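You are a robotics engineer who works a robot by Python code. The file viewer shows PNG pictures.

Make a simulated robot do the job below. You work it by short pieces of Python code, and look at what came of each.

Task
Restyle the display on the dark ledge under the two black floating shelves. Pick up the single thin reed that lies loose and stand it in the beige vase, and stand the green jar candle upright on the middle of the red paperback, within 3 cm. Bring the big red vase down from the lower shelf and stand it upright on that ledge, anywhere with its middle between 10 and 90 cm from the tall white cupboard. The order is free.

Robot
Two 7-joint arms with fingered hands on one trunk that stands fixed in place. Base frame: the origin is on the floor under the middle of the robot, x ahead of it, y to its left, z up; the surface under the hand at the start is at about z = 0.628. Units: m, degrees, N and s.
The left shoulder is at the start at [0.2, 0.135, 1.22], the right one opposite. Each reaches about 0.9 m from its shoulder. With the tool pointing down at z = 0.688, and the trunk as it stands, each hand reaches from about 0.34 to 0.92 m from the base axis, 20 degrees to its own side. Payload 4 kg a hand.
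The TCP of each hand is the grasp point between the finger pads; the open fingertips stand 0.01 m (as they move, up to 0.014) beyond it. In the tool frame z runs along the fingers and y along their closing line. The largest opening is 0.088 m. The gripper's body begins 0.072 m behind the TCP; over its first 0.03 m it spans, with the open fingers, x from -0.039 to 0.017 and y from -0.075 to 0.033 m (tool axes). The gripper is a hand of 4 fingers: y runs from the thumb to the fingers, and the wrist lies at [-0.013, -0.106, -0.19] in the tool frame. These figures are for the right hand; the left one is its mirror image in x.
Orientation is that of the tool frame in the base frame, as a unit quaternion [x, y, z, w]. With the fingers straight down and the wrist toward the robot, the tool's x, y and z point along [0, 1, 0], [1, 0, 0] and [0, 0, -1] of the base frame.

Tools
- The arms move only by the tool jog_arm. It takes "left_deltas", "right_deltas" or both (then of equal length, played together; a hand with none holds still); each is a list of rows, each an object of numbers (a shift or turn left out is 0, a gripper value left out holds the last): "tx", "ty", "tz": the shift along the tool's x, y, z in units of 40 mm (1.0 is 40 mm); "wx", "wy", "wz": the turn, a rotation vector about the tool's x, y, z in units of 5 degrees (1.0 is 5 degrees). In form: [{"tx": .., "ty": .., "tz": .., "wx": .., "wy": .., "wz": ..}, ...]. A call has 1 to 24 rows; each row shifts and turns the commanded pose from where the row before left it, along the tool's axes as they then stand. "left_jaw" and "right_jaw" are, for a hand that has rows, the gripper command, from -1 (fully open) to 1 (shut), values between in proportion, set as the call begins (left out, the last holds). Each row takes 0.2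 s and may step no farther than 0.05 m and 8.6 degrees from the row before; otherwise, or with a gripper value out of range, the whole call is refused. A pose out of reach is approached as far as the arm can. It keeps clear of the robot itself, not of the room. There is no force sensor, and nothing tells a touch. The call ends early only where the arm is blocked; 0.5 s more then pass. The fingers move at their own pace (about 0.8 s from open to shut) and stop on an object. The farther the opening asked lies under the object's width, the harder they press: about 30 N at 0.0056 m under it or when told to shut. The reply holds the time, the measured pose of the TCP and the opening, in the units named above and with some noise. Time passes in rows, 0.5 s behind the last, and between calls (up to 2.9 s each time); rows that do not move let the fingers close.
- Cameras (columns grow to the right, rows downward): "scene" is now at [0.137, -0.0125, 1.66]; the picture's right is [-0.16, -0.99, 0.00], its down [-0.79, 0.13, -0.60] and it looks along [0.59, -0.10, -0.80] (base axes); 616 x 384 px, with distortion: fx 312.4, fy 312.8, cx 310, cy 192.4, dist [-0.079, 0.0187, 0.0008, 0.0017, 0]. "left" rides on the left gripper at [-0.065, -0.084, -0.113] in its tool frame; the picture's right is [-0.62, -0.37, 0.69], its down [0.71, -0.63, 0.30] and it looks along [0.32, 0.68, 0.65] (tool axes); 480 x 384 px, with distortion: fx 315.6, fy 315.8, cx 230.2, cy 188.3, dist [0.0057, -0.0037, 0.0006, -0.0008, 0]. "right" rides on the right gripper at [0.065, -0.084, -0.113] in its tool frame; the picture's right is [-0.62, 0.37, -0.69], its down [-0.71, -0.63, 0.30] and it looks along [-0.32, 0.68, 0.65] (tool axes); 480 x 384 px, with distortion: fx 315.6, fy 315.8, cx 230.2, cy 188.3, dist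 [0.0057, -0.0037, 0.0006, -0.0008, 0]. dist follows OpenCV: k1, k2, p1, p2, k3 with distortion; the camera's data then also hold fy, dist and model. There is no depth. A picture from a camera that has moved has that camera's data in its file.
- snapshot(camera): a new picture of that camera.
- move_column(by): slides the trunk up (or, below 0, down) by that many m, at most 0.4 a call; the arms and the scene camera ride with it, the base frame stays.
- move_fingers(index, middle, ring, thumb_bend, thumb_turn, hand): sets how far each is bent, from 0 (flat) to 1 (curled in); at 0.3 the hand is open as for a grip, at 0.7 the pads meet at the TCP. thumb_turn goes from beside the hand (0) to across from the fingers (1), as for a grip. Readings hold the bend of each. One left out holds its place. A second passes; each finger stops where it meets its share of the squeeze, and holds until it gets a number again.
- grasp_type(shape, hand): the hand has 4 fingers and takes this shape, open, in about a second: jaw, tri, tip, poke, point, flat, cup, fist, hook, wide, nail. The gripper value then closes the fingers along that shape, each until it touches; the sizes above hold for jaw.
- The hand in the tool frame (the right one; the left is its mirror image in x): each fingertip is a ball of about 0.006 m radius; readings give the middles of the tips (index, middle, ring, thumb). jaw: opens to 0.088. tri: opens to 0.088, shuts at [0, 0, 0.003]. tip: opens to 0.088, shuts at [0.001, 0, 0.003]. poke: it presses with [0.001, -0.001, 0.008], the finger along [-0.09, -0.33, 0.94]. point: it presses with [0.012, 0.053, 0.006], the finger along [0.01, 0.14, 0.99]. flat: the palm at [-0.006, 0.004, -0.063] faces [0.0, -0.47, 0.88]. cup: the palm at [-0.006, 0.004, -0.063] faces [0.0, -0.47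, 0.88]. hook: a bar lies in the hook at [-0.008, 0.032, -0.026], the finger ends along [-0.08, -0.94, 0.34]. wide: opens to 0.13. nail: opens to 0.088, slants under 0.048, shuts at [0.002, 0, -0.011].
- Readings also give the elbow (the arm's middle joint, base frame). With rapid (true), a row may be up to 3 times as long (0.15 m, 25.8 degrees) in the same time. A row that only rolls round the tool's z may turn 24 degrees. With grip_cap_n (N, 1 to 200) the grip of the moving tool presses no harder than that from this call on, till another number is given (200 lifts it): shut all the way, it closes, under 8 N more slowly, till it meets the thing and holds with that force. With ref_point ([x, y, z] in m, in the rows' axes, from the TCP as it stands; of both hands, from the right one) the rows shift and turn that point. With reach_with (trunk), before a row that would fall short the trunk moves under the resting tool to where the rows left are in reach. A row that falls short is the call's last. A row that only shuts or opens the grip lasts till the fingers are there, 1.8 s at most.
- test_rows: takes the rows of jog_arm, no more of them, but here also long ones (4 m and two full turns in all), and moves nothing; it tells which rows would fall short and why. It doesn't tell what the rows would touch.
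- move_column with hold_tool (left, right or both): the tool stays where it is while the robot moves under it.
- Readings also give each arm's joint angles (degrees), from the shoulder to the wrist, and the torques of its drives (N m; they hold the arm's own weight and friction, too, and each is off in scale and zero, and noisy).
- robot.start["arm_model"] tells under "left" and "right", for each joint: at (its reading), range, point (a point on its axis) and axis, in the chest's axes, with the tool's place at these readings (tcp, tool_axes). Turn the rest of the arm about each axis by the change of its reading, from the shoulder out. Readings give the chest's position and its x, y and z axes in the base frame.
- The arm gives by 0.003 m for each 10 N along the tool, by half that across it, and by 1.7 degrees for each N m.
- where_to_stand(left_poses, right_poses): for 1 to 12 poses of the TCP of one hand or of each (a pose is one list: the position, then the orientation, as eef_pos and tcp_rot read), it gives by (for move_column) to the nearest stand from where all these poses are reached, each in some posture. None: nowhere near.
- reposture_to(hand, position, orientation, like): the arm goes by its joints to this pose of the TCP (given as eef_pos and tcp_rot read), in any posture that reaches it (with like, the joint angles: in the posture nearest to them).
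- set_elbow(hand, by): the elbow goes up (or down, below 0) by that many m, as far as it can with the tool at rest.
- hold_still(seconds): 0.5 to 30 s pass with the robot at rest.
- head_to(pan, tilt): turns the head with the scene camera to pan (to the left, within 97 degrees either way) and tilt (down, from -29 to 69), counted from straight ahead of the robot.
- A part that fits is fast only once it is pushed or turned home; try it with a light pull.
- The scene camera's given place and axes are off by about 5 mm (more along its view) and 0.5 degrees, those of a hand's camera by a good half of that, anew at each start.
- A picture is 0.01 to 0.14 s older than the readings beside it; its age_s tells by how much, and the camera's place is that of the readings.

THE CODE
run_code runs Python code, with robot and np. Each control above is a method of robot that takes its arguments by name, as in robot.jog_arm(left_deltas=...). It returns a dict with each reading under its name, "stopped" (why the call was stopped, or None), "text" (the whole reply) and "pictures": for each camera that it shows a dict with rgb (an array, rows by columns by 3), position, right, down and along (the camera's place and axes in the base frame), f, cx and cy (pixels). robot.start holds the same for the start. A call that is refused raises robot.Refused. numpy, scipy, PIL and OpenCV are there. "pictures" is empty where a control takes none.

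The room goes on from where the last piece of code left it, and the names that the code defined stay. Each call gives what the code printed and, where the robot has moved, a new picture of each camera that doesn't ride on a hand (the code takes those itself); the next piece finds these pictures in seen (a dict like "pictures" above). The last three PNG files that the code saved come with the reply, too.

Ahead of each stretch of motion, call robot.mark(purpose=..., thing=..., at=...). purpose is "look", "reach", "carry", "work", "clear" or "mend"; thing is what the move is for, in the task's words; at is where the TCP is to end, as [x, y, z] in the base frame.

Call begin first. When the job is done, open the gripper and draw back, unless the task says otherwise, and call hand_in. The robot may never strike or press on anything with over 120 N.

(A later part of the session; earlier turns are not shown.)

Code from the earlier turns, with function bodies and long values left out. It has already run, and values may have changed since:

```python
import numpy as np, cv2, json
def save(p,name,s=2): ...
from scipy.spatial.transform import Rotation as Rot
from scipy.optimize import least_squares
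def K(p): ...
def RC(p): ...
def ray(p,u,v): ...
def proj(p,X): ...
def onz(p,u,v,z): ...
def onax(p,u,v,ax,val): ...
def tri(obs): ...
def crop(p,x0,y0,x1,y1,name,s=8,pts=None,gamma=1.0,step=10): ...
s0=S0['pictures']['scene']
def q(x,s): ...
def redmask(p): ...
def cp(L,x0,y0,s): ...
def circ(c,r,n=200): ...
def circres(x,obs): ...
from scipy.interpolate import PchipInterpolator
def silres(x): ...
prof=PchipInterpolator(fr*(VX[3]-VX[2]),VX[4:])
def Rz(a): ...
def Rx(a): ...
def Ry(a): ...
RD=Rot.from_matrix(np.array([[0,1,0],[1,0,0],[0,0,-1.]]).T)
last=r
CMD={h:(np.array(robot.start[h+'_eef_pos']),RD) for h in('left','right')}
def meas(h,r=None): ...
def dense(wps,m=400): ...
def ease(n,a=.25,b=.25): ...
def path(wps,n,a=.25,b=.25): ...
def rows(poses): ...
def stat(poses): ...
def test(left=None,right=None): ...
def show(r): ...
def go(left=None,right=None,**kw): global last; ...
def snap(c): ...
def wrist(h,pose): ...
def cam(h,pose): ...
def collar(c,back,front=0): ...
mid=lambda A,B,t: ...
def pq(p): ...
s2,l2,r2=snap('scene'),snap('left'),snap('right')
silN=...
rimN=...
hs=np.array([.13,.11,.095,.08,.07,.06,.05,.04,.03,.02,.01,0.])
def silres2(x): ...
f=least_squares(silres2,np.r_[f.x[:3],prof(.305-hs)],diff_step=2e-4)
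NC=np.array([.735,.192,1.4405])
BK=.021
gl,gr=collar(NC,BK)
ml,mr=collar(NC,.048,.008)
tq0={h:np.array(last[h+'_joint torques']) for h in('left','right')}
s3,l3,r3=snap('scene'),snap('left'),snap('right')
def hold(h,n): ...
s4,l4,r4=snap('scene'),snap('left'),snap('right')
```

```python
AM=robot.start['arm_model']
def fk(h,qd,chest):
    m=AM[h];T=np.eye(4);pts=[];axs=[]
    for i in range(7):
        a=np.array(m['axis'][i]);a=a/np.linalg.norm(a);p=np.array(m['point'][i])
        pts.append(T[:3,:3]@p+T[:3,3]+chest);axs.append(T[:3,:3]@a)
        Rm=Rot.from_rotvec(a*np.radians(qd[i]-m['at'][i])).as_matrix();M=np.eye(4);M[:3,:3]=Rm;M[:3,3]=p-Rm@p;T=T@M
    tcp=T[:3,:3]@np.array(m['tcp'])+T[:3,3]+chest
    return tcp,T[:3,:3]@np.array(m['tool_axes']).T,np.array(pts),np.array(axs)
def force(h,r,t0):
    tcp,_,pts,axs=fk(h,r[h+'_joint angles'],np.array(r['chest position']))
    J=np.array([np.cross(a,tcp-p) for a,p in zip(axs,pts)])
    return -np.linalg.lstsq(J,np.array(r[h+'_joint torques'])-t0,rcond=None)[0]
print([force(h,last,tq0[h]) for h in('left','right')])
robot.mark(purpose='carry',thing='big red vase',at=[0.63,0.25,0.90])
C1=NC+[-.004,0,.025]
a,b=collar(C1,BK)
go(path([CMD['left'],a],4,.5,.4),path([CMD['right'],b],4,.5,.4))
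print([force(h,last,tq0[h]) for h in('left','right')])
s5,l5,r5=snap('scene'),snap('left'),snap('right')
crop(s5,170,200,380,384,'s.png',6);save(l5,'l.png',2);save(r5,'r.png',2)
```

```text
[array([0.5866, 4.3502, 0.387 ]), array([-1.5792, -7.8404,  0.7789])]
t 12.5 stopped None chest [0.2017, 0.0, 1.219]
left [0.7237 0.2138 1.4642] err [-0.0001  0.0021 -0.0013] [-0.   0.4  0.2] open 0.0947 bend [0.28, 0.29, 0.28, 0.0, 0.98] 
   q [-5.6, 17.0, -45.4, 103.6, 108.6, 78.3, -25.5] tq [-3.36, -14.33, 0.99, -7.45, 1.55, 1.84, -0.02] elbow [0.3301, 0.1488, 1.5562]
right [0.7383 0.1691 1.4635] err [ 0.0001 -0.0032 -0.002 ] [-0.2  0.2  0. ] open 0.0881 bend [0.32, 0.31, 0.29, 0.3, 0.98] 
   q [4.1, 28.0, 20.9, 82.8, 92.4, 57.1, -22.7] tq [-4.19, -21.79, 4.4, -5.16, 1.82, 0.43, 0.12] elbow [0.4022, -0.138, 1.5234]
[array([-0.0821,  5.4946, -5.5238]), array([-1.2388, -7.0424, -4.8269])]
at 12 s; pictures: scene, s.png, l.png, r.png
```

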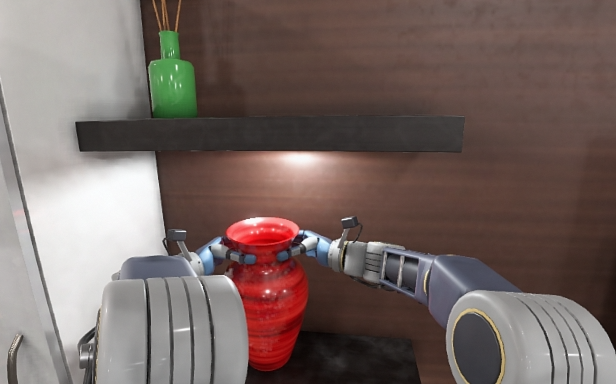

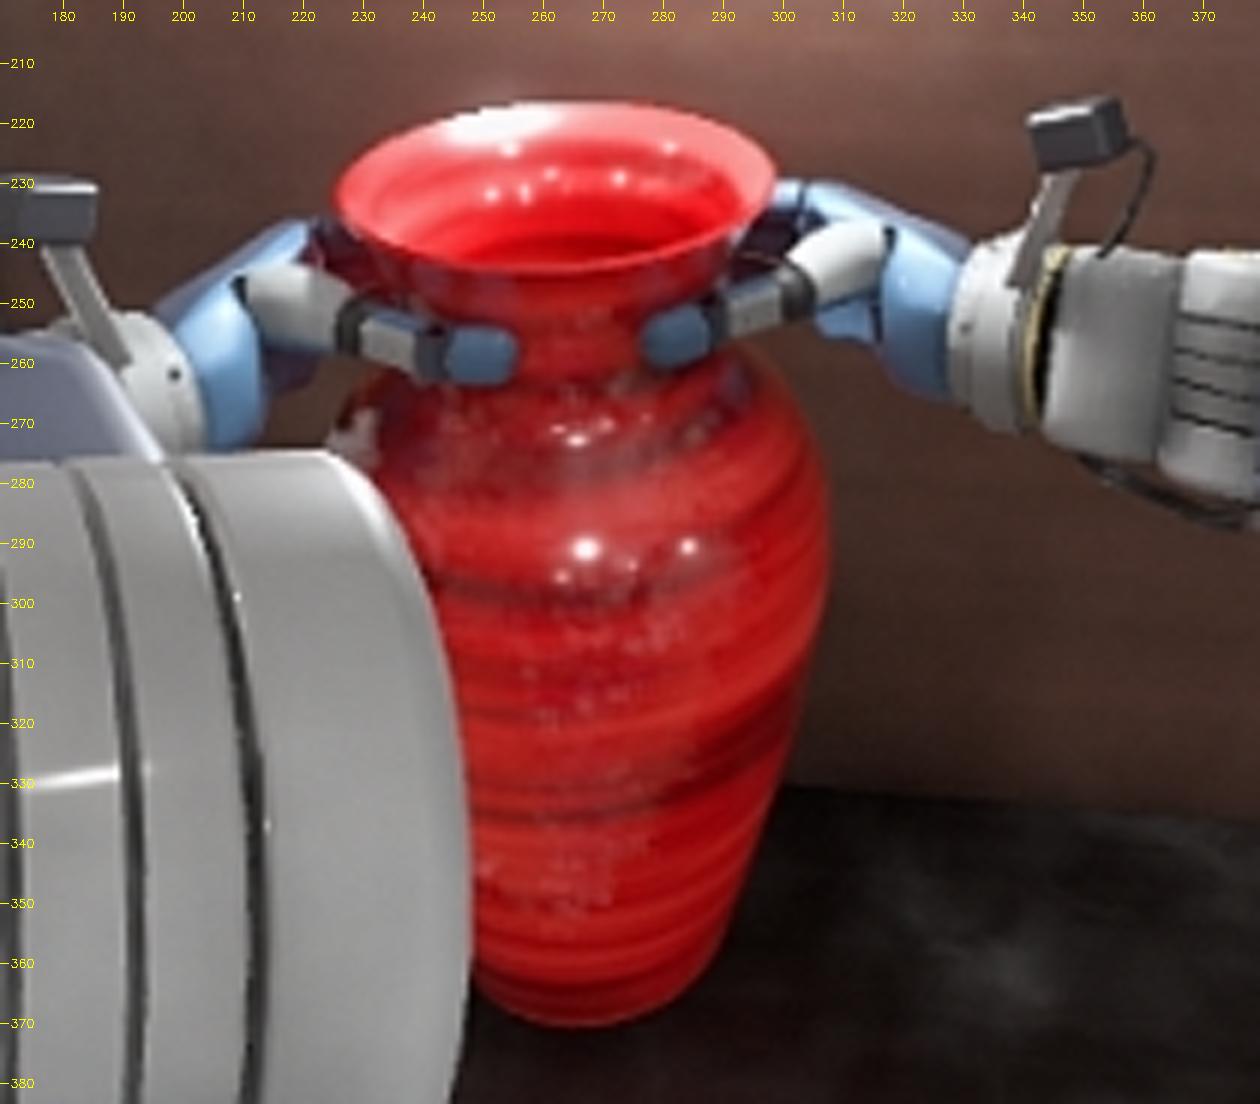

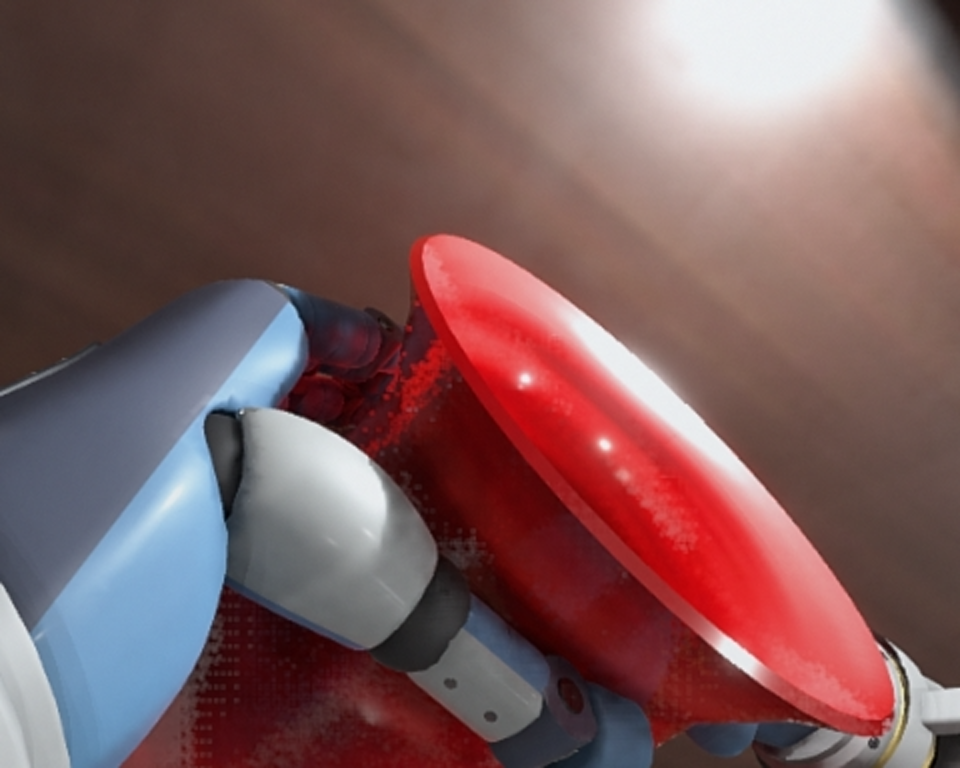

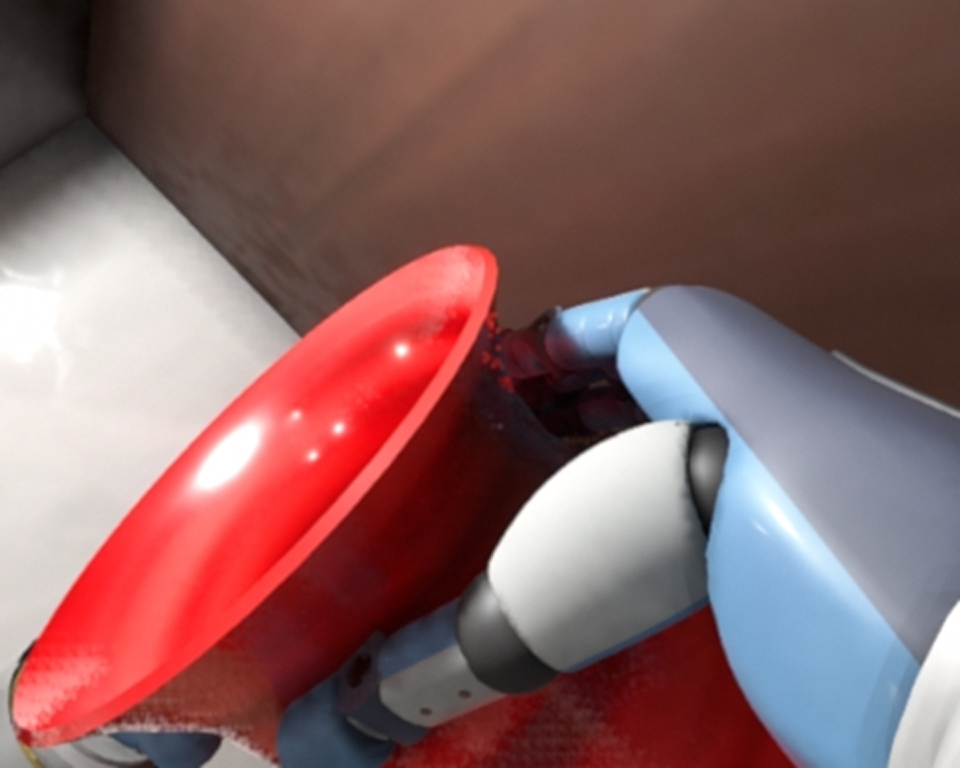

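```python
def carry(cs,n,a=.25,b=.25):
    P=path([(np.array(c),RD) for c in cs],n,a,b)
    return [collar(p,BK)[0] for p,_ in P],[collar(p,BK)[1] for p,_ in P]
C2=np.array([.50,.21,1.455])
A,B=carry([C1,[.62,.20,C1[2]],C2],14,.3,.3)
t=test(A,B)
if 'every row is in reach' in t['text']:
    go(A,B)
    s6,l6,r6=snap('scene'),snap('left'),snap('right')
    save(l6,'l.png',2);save(r6,'r.png',2)
```

```text
L (np.float64(0.0225), np.float64(0.0))
R (np.float64(0.0225), np.float64(0.0))
every row is in reach
left fingertips at the last pose, as now bent (base frame): [[0.54, 0.246, 1.46], [0.542, 0.244, 1.446], [0.541, 0.248, 1.433], [0.436, 0.212, 1.455]]
right fingertips at the last pose, as now bent (base frame): [[0.551, 0.209, 1.46], [0.551, 0.21, 1.446], [0.555, 0.208, 1.433], [0.454, 0.171, 1.455]]
t 15.8 stopped None chest [0.2008, 0.0001, 1.2192]
left [0.492  0.2308 1.4548] err [-0.0008  0.0011 -0.0002] [-0.1  0.5  0.3] open 0.0946 bend [0.28, 0.29, 0.28, 0.0, 0.98] 
   q [0.3, -17.1, -51.8, 131.4, 81.6, 77.5, -30.3] tq [-1.91, -1.61, 3.89, -5.92, 1.54, 1.78, 0.04] elbow [0.1163, 0.1616, 1.5719]
right [0.5075 0.1881 1.4537] err [ 0.0003 -0.0022 -0.0013] [-0.1 -0.  -0.4] open 0.093 bend [0.31, 0.31, 0.29, 0.09, 0.98] 
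   q [4.8, -6.4, 24.8, 128.1, 114.0, 60.5, -37.8] tq [-3.15, -8.4, 1.95, -4.99, 0.94, 1.35, 0.15] elbow [0.1948, -0.1183, 1.5798]
at 16 s; pictures: scene, l.png, r.png
```

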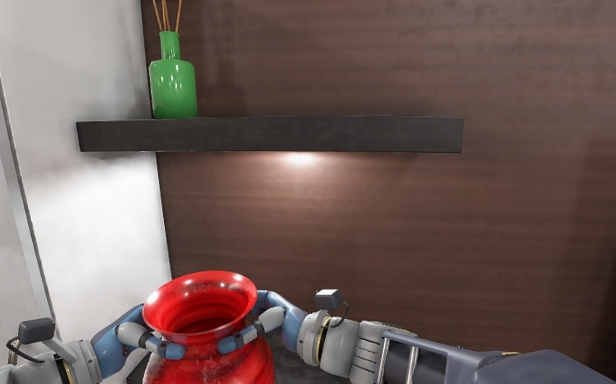

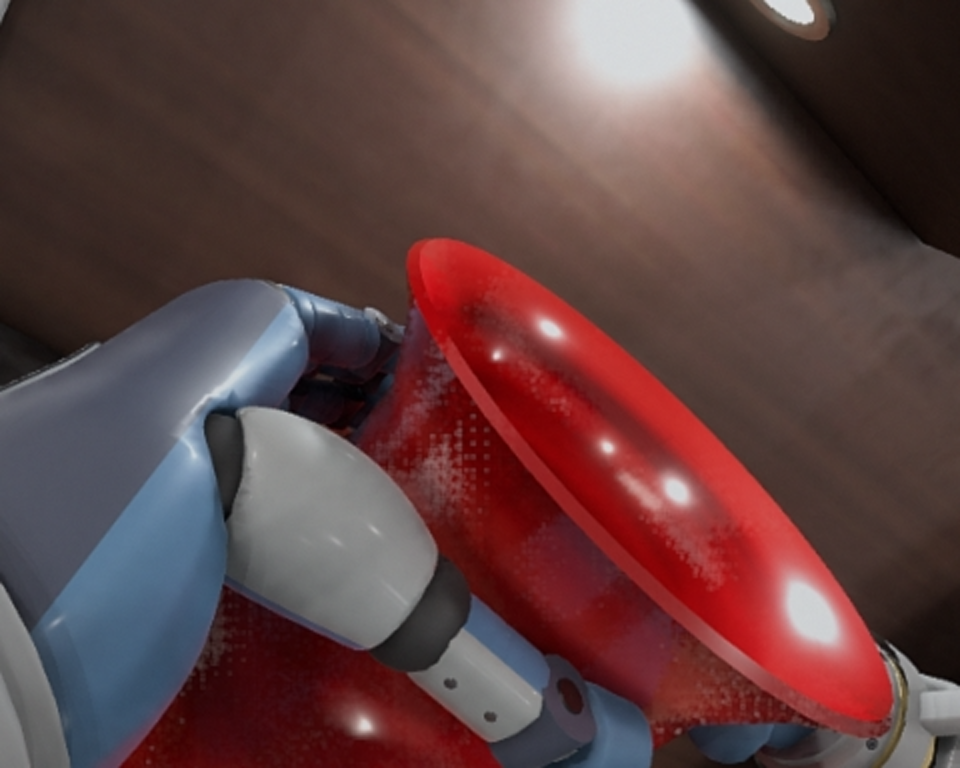

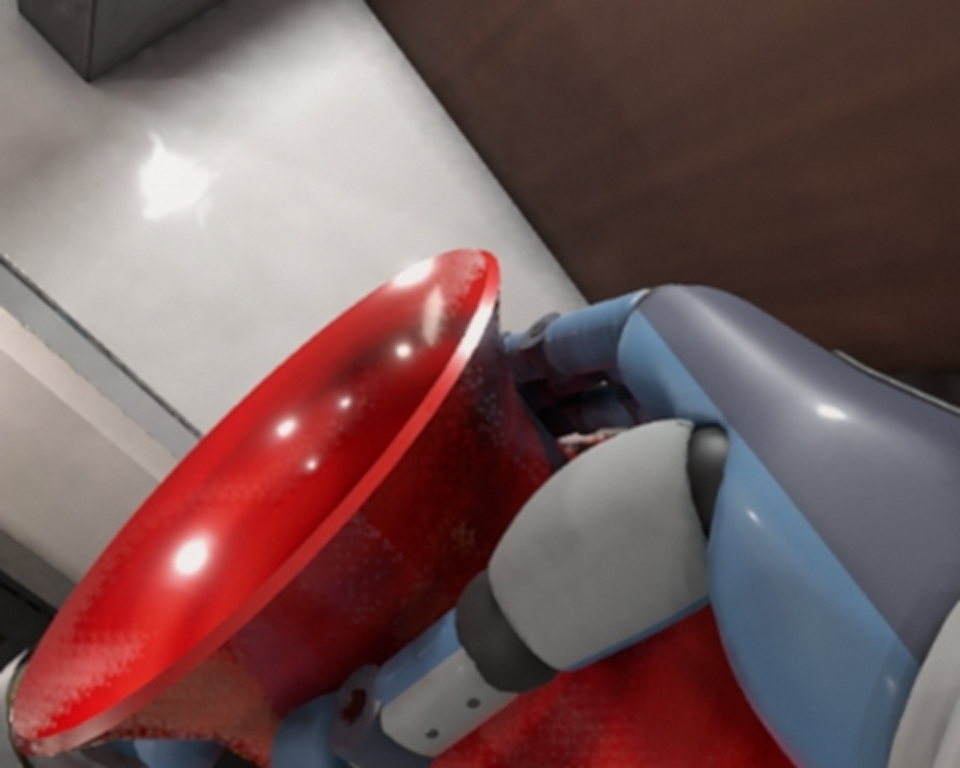

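```python
last=robot.head_to(pan=-5,tilt=46)
s7=snap('scene');save(s7,'s7.png',2.5)
z0=last['chest position'][2]
last=robot.move_column(by=-.4)
dz=-.4
for h in CMD: CMD[h]=(CMD[h][0]+[0,0,dz],CMD[h][1])
show(last)
s8,l8,r8=snap('scene'),snap('left'),snap('right')
save(s8,'s.png',2.5);save(r8,'r.png',2)
```

```text
t 22.5 stopped None chest [0.2008, -0.0001, 0.821]
left [0.492  0.2313 1.0562] err [-0.0008  0.0016  0.0012] [0.  0.3 0.1] open 0.0946 bend [0.28, 0.28, 0.28, 0.0, 0.98] 
   q [-0.2, -17.1, -52.3, 131.5, 81.6, 77.6, -30.6] tq [-2.47, -1.43, 4.08, -5.42, 1.36, 1.76, 0.01] elbow [0.114, 0.1661, 1.1728]
right [0.5075 0.1867 1.0544] err [ 0.0003 -0.0036 -0.0006] [-0.3  0.2 -0.3] open 0.0898 bend [0.31, 0.31, 0.29, 0.37, 0.98] 
   q [5.0, -6.3, 24.8, 128.2, 113.7, 60.7, -37.8] tq [-3.94, -8.03, 2.49, -5.14, 1.43, 1.38, 0.05] elbow [0.1944, -0.1181, 1.1853]
at 23 s; pictures: scene, s7.png, s.png, r.png
```

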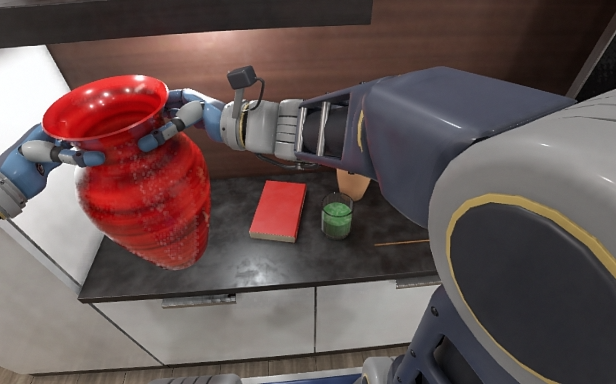

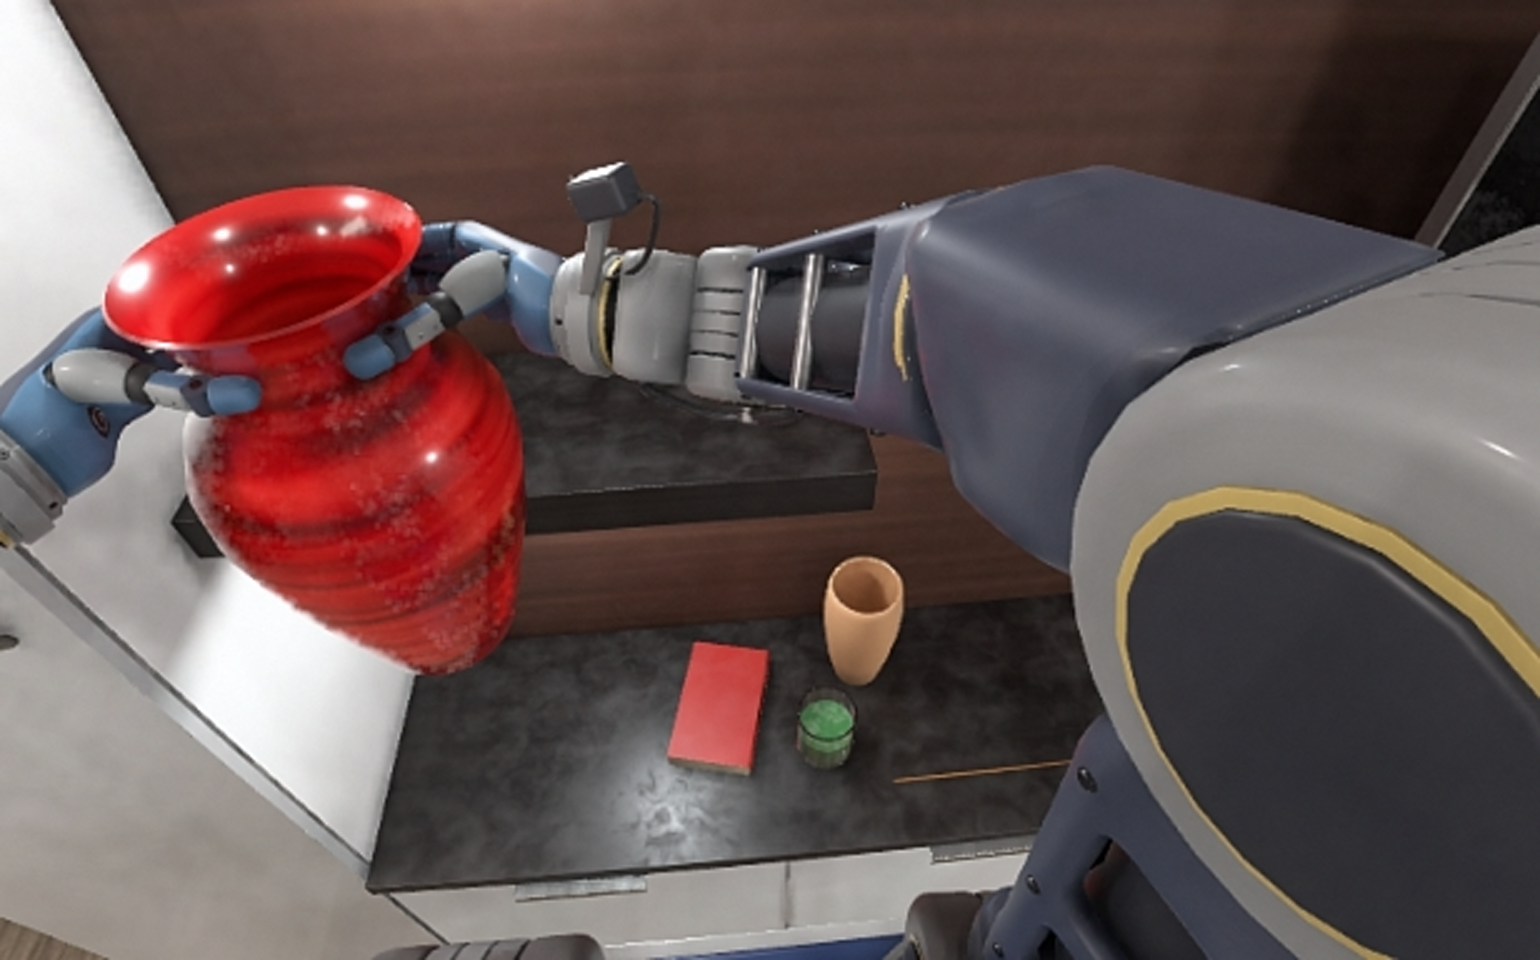

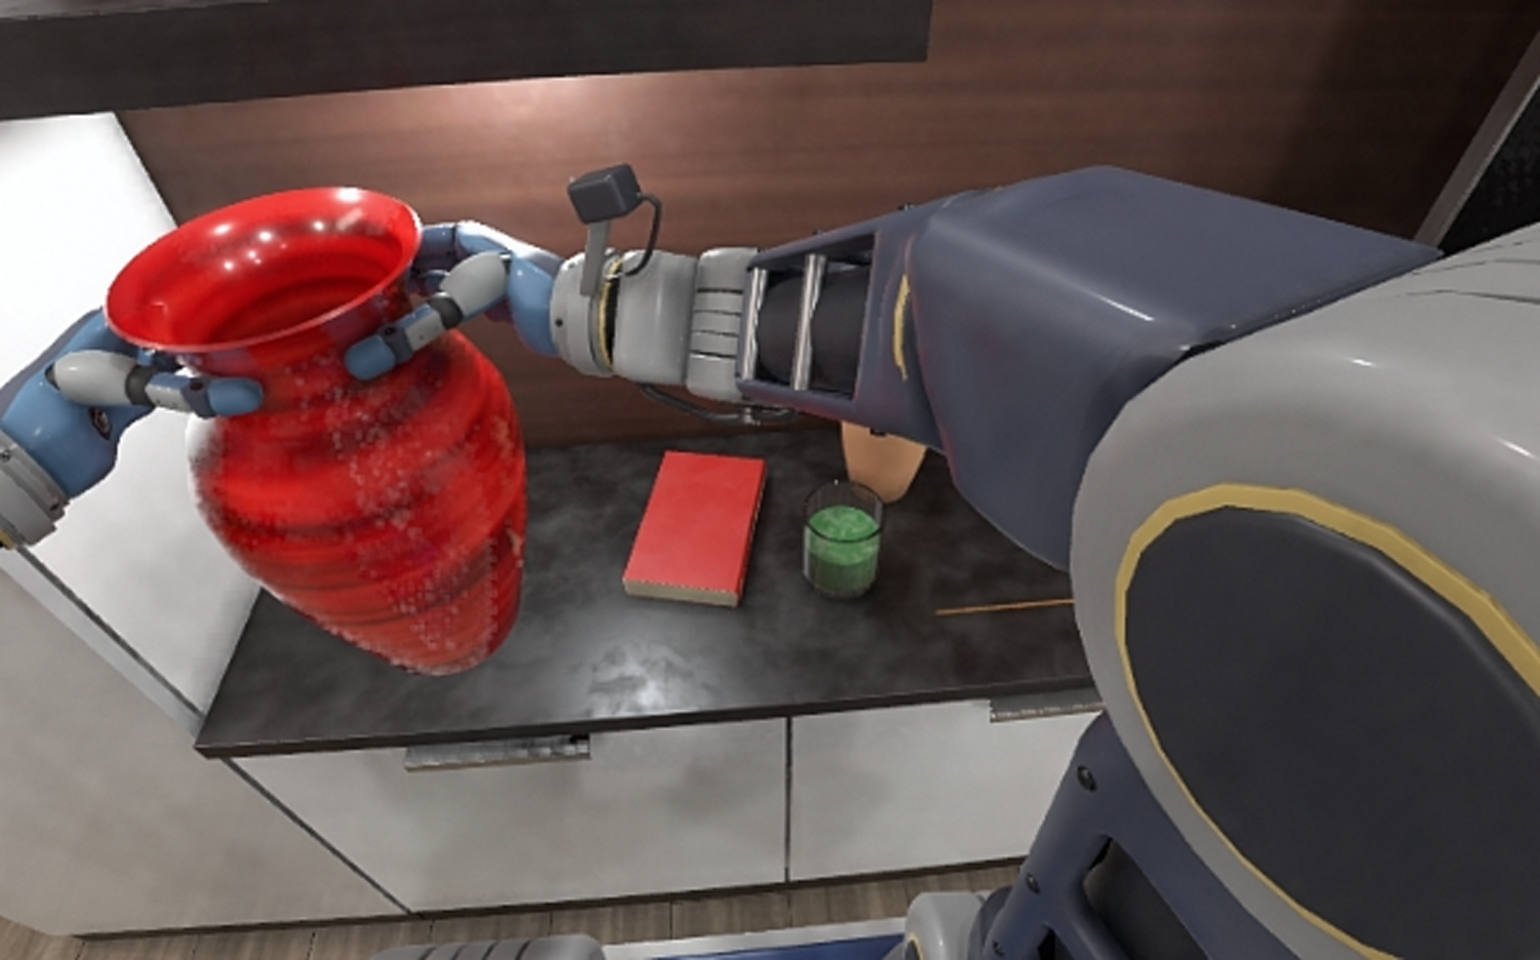

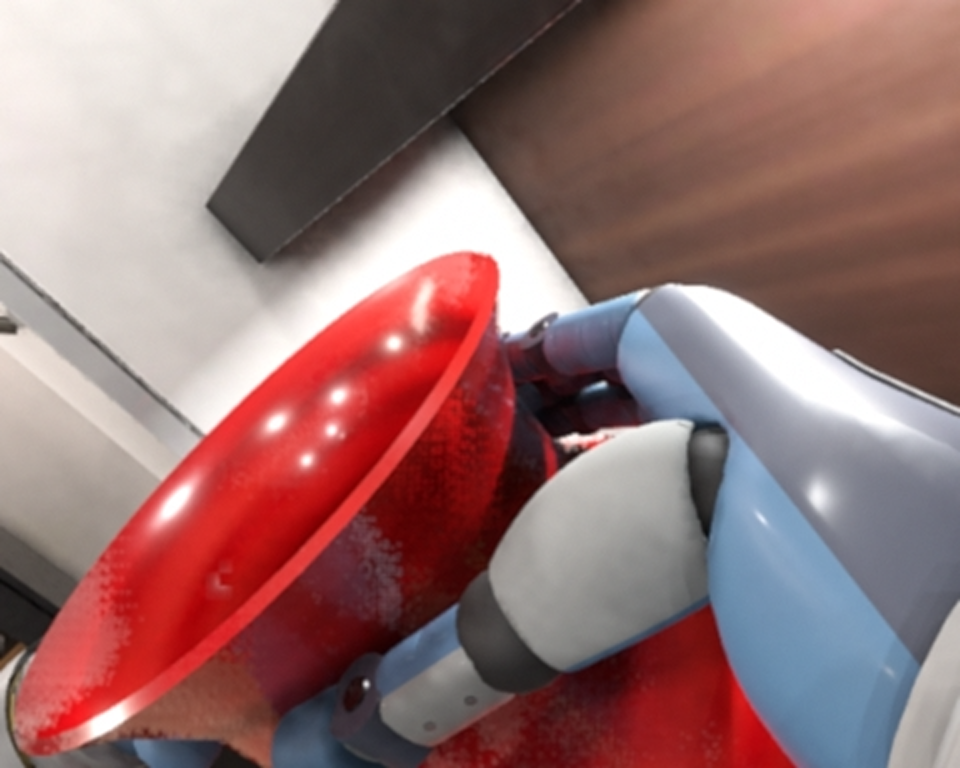

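```python
crop(s7,255,215,435,325,'a.png',8,gamma=.8);crop(s8,240,160,435,260,'b.png',8,gamma=.8)
Q=lambda p,u,v,s=2.5:(p,q(u,s),q(v,s))
print('ledge corner',tri([Q(s7,366,888),Q(s8,194,746),Q(s0,355,802)]))
print('shelf under',tri([Q(s7,874,508),Q(s8,926,59),Q(s0,825,396)]))
print('reed end',tri([Q(s7,893,781),Q(s8,937,613),Q(s0,860,662)]))
print('shelf left top',tri([Q(s7,171,519),Q(r8,206,206,2),(s0,41.5,181)]))
print({k:v for k,v in s8.items() if k!='rgb'})
```

```text
ledge corner (array([0.477 , 0.4831, 0.6364]), [array([0.1, 0.2]), array([-0.1,  0.1]), array([-0.1, -0.3])])
shelf under (array([ 0.6316, -0.1404,  1.1206]), [array([-0.8,  0.3]), array([1.2, 0.1]), array([ 0. , -0.4])])
reed end (array([ 0.5683, -0.2031,  0.6326]), [array([-0.1, -0. ]), array([0.1, 0. ]), array([ 0., -0.])])
shelf left top (array([0.6257, 0.4923, 1.1706]), [array([0.1, 0.5]), array([-0. ,  0.1]), array([-0.2, -0.6])])
{'position': array([ 0.1442, -0.0068,  1.2716]), 'right': array([-0.0859, -0.9963,  0.0004]), 'down': array([-0.7157,  0.0614, -0.6957]), 'along': array([ 0.6931, -0.06  , -0.7184]), 'f': 312.4, 'cx': 310.0, 'cy': 192.4, 'fy': 312.8, 'dist': array([-0.079 ,  0.0187,  0.0008,  0.0017,  0.    ]), 'model': 'radial', 'age_s': 0.03}
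at 23 s; pictures: a.png, b.png
```

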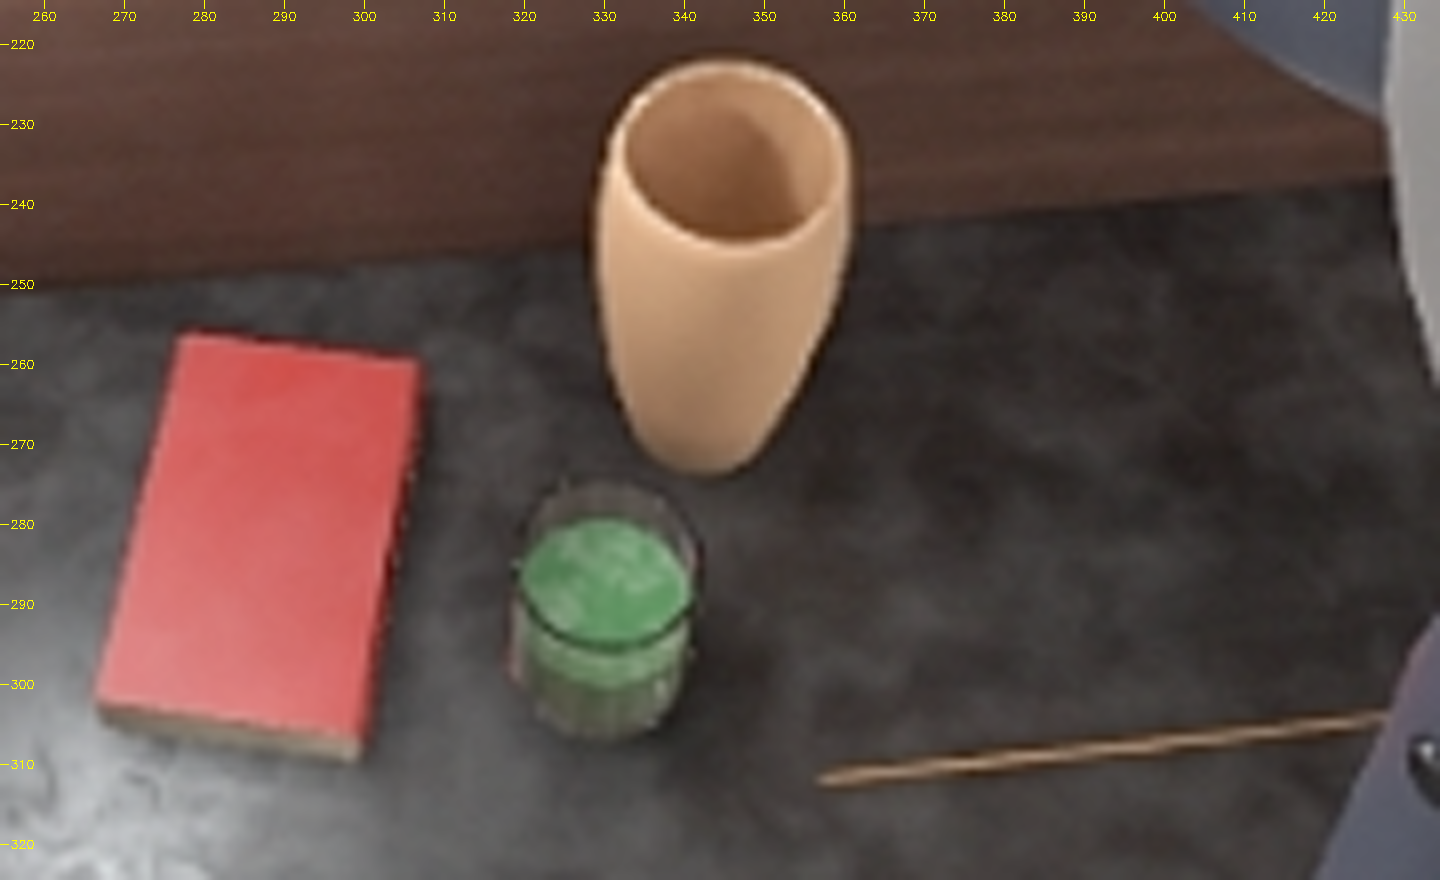

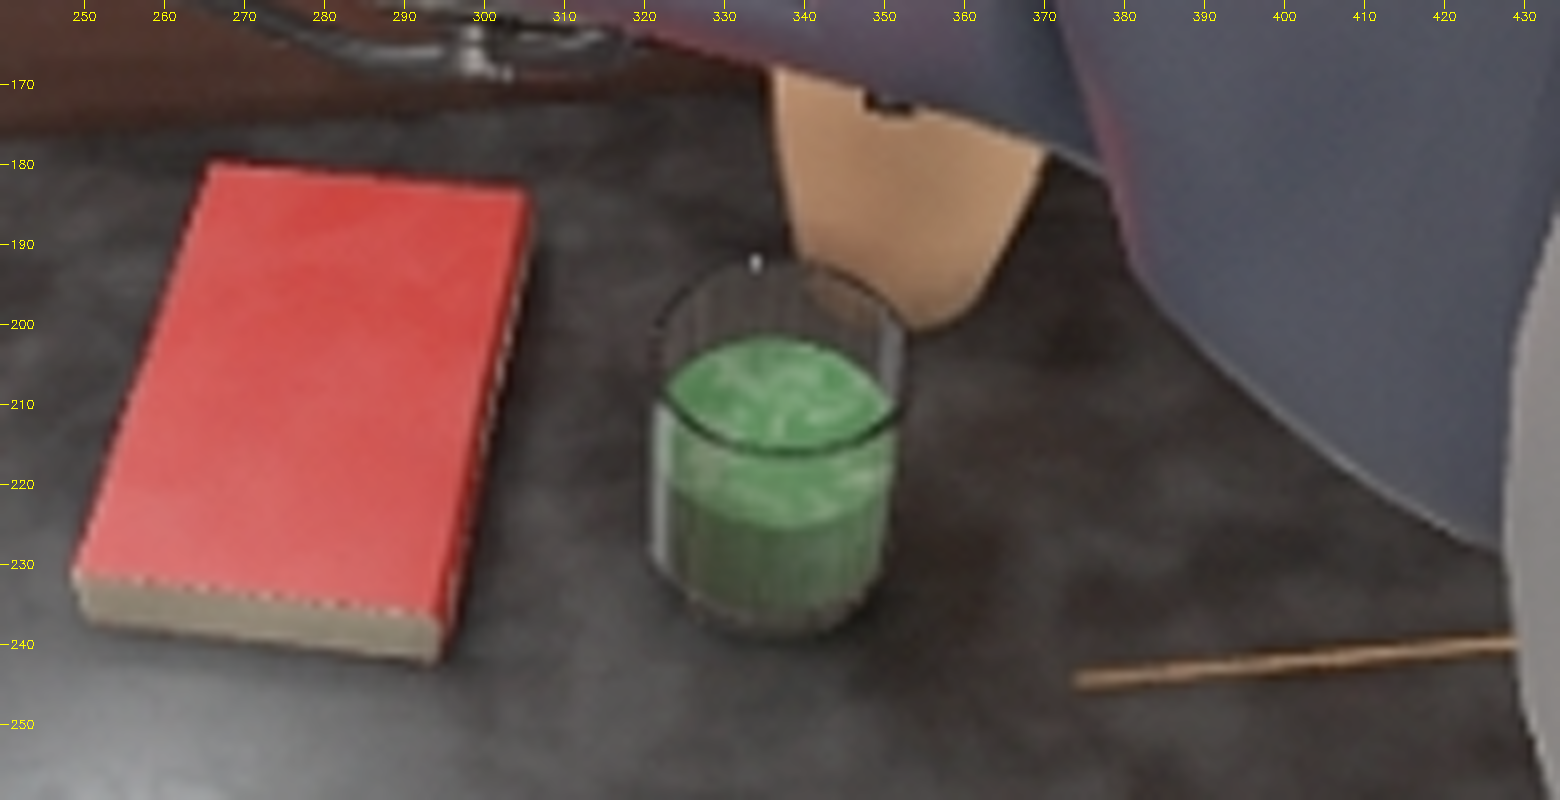

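```python
A7=lambda X,Y:(s7,*cp([(X,Y)],255,215,8)[0]);A8=lambda X,Y:(s8,*cp([(X,Y)],240,160,8)[0]);A0=lambda X,Y:(s0,*cp([(X,Y)],240,165,8)[0])
bk=[tri([A7(*a),A8(*b),A0(*c)]) for a,b,c in [((179,331),(209,161),(184,413)),((421,361),(527,190),(423,427)),((363,737),(440,615),(388,790)),((95,700),(74,567),(123,771))]]
for b in bk: print(b)
BOOK=np.mean([b[0] for b in bk],0);print('book',BOOK,'bottom',tri([A7(358,764),A8(437,664),A0(384,815)]))
jr=[(s8,cp([(658,340),(690,292),(740,264),(790,259),(850,279),(890,315),(907,370),(895,405),(850,440),(790,455),(730,445),(680,412),(659,380)],240,160,8)),(s7,cp([(520,570),(530,520),(570,487),(620,479),(670,500),(698,550),(692,600),(660,636),(610,649),(560,632),(530,603)],255,215,8))]
f=least_squares(circres,[.62,-.115,.71,.038],args=(jr,),diff_step=1e-3);JAR=f.x;print('jar rim',JAR,np.round(f.fun,1))
jb=[(s8,cp([(655,570),(690,612),(730,633),(775,640),(820,630),(860,603),(882,565)],240,160,8)),(s7,cp([(525,700),(560,732),(600,742),(645,732),(678,700)],255,215,8))]
f=least_squares(lambda x:circres([x[0],x[1],.631,x[2]],jb),[.62,-.115,.036],diff_step=1e-3);print('jar base',f.x,np.round(f.fun,1))
br=[(s7,cp([(615,150),(640,95),(690,65),(740,62),(800,83),(838,130),(845,175),(825,220),(785,245),(740,252),(680,237),(635,200)],255,215,8)),(s0,cp([(600,205),(620,155),(665,120),(715,111),(770,122),(815,160),(834,210),(815,258),(770,287),(715,295),(660,283),(618,252)],240,165,8))]
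vb=[(s7,cp([(640,445),(665,468),(700,476),(740,468),(762,448)],255,215,8)),(s8,cp([(905,328),(930,332),(960,321),(980,295),(805,265)],240,160,8))]
f=least_squares(lambda x:np.r_[circres([x[0],x[1],x[2],x[3]],br),circres([x[0],x[1],.631,x[4]],vb)],[.75,-.18,.82,.045,.03],diff_step=1e-3);BV=f.x;print('beige',BV,np.round(f.fun,1))
C2b=C2+[0,0,-.4];C3=np.array([.62,.225,.630+.2735])
A,B=carry([C2b,[.55,.215,.975],C3+[0,0,.018]],12,.3,.4)
t=test(A,B)
if 'every row is in reach' in t['text']:
    go(A,B)
    s9=snap('scene');save(s9,'s.png',2.5)
```

```text
(array([0.8017, 0.0631, 0.654 ]), [array([-0.2,  0.1]), array([ 0.3, -0. ]), array([-0.1, -0. ])])
(array([ 0.7741, -0.0494,  0.6566]), [array([-0.3,  0.1]), array([ 0.3, -0. ]), array([ 0.1, -0.1])])
(array([ 0.5935, -0.0101,  0.6566]), [array([-0.4,  0.1]), array([ 0.7, -0.1]), array([-0.1, -0. ])])
(array([0.617 , 0.1015, 0.6618]), [array([-0.3, -0.1]), array([ 0.3, -0.1]), array([0.1, 0.1])])
book [0.6966 0.0263 0.6572] bottom (array([ 0.5926, -0.0074,  0.6325]), [array([-0.4, -0. ]), array([ 0.4, -0. ]), array([0.1, 0. ])])
jar rim [ 0.6335 -0.1155  0.7192  0.0379] [0.2 0.1 0.4 0.6 0.  0.6 0.8 0.6 0.4 0.2 0.4 0.4 0.5 0.9 0.8 0.4 0.2 0.7 0.6 0.6 0.6 0.4 0.3 0.5]
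jar base [ 0.6314 -0.1154  0.0375] [0.3 0.1 0.1 0.1 0.2 0.5 0.3 0.5 0.3 0.1 0.4 0.8]
beige [ 0.7506 -0.1782  0.8351  0.0481  0.0329] [0.1 0.2 0.2 0.3 0.3 0.2 0.3 0.1 0.1 0.1 0.2 0.4 0.5 0.1 0.1 0.1 0.1 0.4 0.1 0.  0.1 0.1 0.2 0.5 0.3 0.  0.1 0.5 0.8 0.7 0.1 0.2 0.3 0.2]
L (np.float64(0.0223), np.float64(0.0))
R (np.float64(0.0223), np.float64(0.0))
every row is in reach
left fingertips at the last pose, as now bent (base frame): [[0.661, 0.261, 0.926], [0.662, 0.259, 0.913], [0.662, 0.263, 0.899], [0.557, 0.227, 0.922]]
right fingertips at the last pose, as now bent (base frame): [[0.671, 0.224, 0.926], [0.671, 0.225, 0.912], [0.674, 0.222, 0.899], [0.574, 0.185, 0.921]]
t 25.2 stopped None chest [0.2013, 0.0, 0.8208]
left [0.6121 0.2465 0.9212] err [-0.0007  0.0018 -0.0003] [0.  0.3 0.1] open 0.0955 bend [0.28, 0.29, 0.28, 0.0, 0.98] 
   q [2.6, 25.3, -51.2, 128.6, 106.3, 102.1, -52.3] tq [-1.99, -12.76, -0.19, -4.65, 0.92, 1.9, 0.07] elbow [0.3747, 0.1761, 1.1382]
right [0.627  0.2016 0.9195] err [-0.0002 -0.0037 -0.002 ] [-0.2  0.3 -0.3] open 0.0893 bend [0.3, 0.31, 0.29, 0.37, 0.98] 
   q [1.8, 25.6, 23.5, 117.5, 115.8, 60.9, -61.2] tq [-4.61, -19.38, 5.22, -4.09, 0.34, 1.7, 0.06] elbow [0.3853, -0.1246, 1.1319]
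at 25 s; pictures: scene, s.png
```

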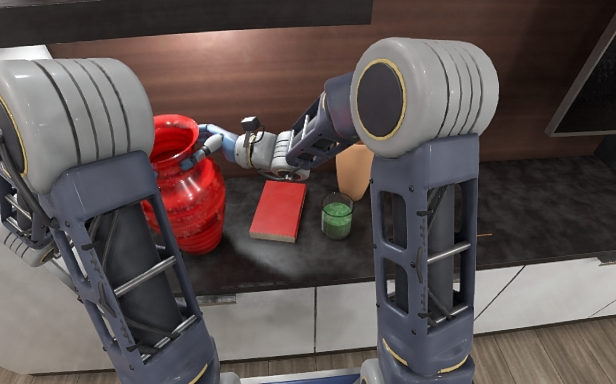

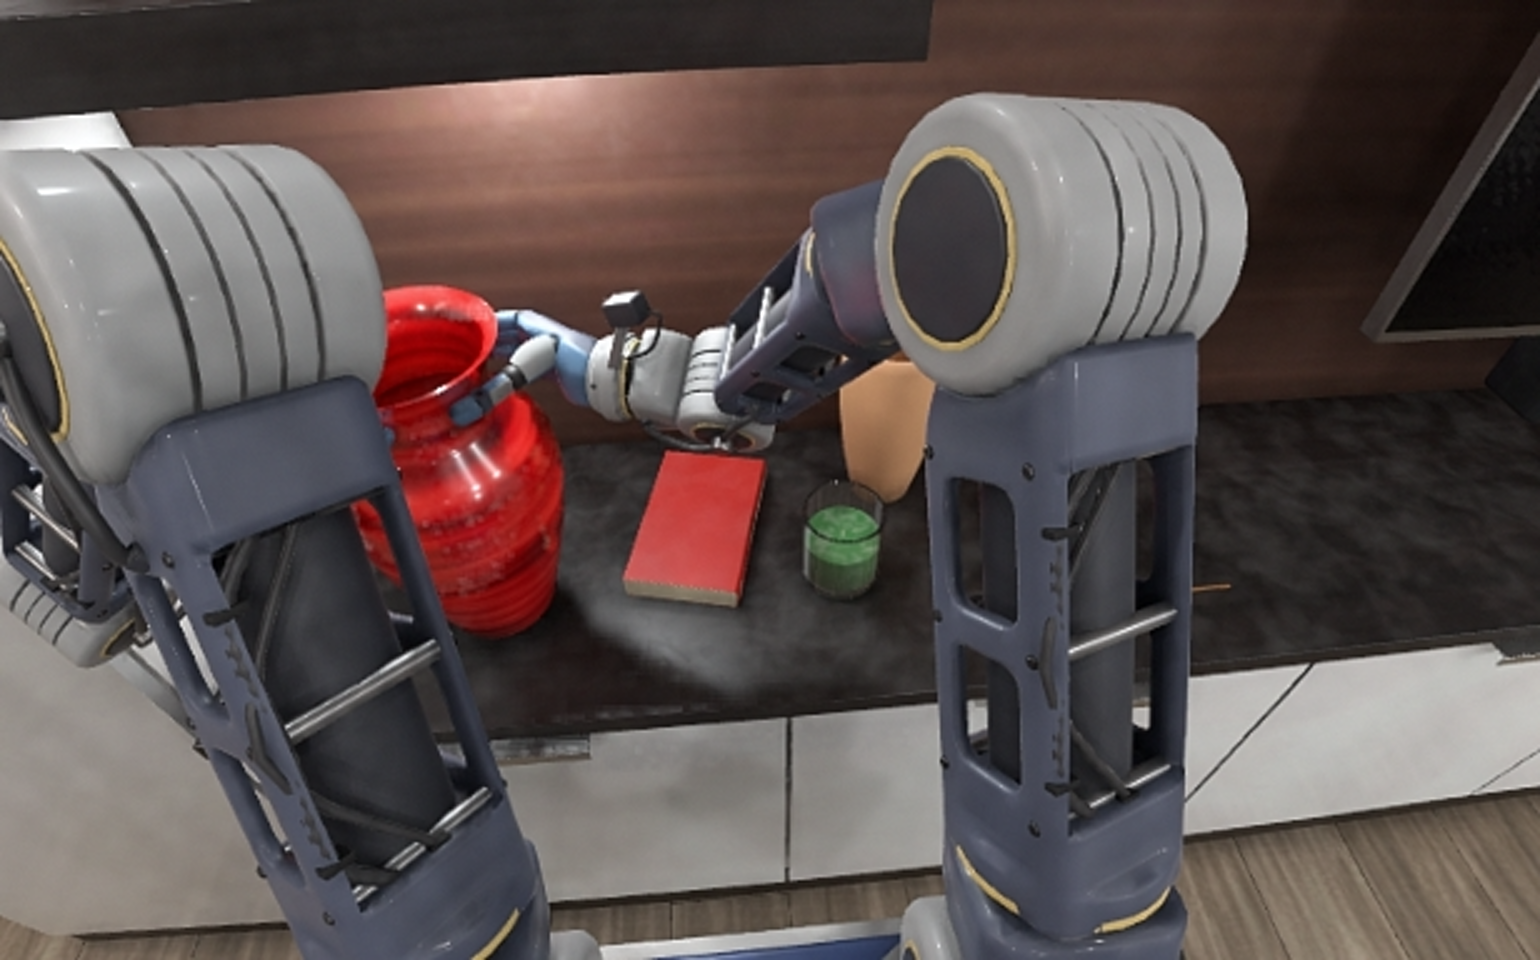

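```python
tq1={h:np.array(last[h+'_joint torques']) for h in('left','right')}
cur=C3+[0,0,.018]
for dzz,n in[(.019,5),(.003,1),(.003,1),(.003,1)]:
    nxt=cur-[0,0,dzz];A,B=carry([cur,nxt],n,.2,.7);go(A,B);cur=nxt
    F=[force(h,last,tq1[h]) for h in('left','right')];print(cur,F,'sum',F[0][2]+F[1][2])
    if F[0][2]+F[1][2]>8: break
s10,l10,r10=snap('scene'),snap('left'),snap('right')
crop(s10,120,90,320,290,'s.png',5,gamma=.7);save(r10,'r.png',2)
```

```text
t 26.7 stopped None chest [0.2019, 0.0002, 0.8193]
left [0.612  0.2469 0.9022] err [-0.0008  0.0022 -0.0003] [-0.2  0.2  0. ] open 0.0955 bend [0.28, 0.29, 0.28, 0.0, 0.98] 
   q [6.7, 26.7, -46.5, 129.4, 106.3, 102.2, -55.4] tq [-2.24, -12.94, 0.12, -4.61, 0.69, 1.69, 0.08] elbow [0.3806, 0.1809, 1.1291]
right [0.627  0.2022 0.9006] err [-0.0002 -0.0031 -0.0019] [-0.2  0.3 -0.3] open 0.0894 bend [0.3, 0.31, 0.29, 0.37, 0.98] 
   q [1.4, 27.6, 23.2, 118.2, 116.6, 61.8, -64.1] tq [-4.83, -19.87, 5.39, -3.65, 0.28, 1.83, 0.04] elbow [0.3964, -0.1252, 1.1208]
[0.62   0.225  0.9025] [array([-0.0315,  0.7167, -0.0482]), array([ 1.7839,  1.094 , -0.509 ])] sum -0.5571668271004664
t 27.3 stopped None chest [0.2018, 0.0001, 0.8195]
left [0.6114 0.2463 0.8995] err [-0.0014  0.0016  0.    ] [0.1 0.1 0.3] open 0.0955 bend [0.28, 0.29, 0.28, 0.0, 0.97] 
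   q [6.7, 27.0, -46.4, 129.6, 106.6, 102.3, -56.0] tq [-2.7, -11.91, 0.49, -3.47, 0.04, 1.55, -0.01] elbow [0.3816, 0.1869, 1.131]
right [0.628  0.2025 0.8992] err [ 0.0008 -0.0028 -0.0003] [-0.2  0.1 -0.4] open 0.092 bend [0.3, 0.31, 0.29, 0.11, 0.97] 
   q [1.4, 28.0, 23.1, 118.2, 116.8, 61.9, -64.6] tq [-5.13, -17.77, 4.82, -3.18, -0.11, 1.29, -0.07] elbow [0.4001, -0.1244, 1.1212]
[0.62   0.225  0.8995] [array([2.2521, 2.3497, 2.852 ]), array([-0.2483, -1.1758,  3.5149])] sum 6.36698240300651
t 27.9 stopped None chest [0.2017, 0.0001, 0.8196]
left [0.6111 0.2479 0.8988] err [-0.0017  0.0032  0.0023] [ 0.2 -0.3  0.1] open 0.0951 bend [0.28, 0.29, 0.28, 0.0, 0.97] 
   q [7.0, 27.5, -46.2, 129.5, 106.8, 102.7, -56.4] tq [-2.49, -10.03, 0.04, -2.75, -0.53, 0.72, -0.02] elbow [0.3835, 0.186, 1.127]
right [0.628  0.2022 0.8969] err [ 0.0008 -0.0031  0.0004] [-0.  -0.1 -0.5] open 0.0925 bend [0.3, 0.31, 0.29, 0.11, 0.97] 
   q [1.3, 28.3, 23.1, 118.3, 117.1, 62.2, -65.3] tq [-5.46, -15.57, 4.47, -1.45, -0.95, 0.69, -0.17] elbow [0.4002, -0.1237, 1.1207]
[0.62   0.225  0.8965] [array([2.7439, 1.5291, 7.3091]), array([ 0.8774, -1.2906,  8.4721])] sum 15.781190373819637
at 28 s; pictures: scene, s.png, r.png
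```

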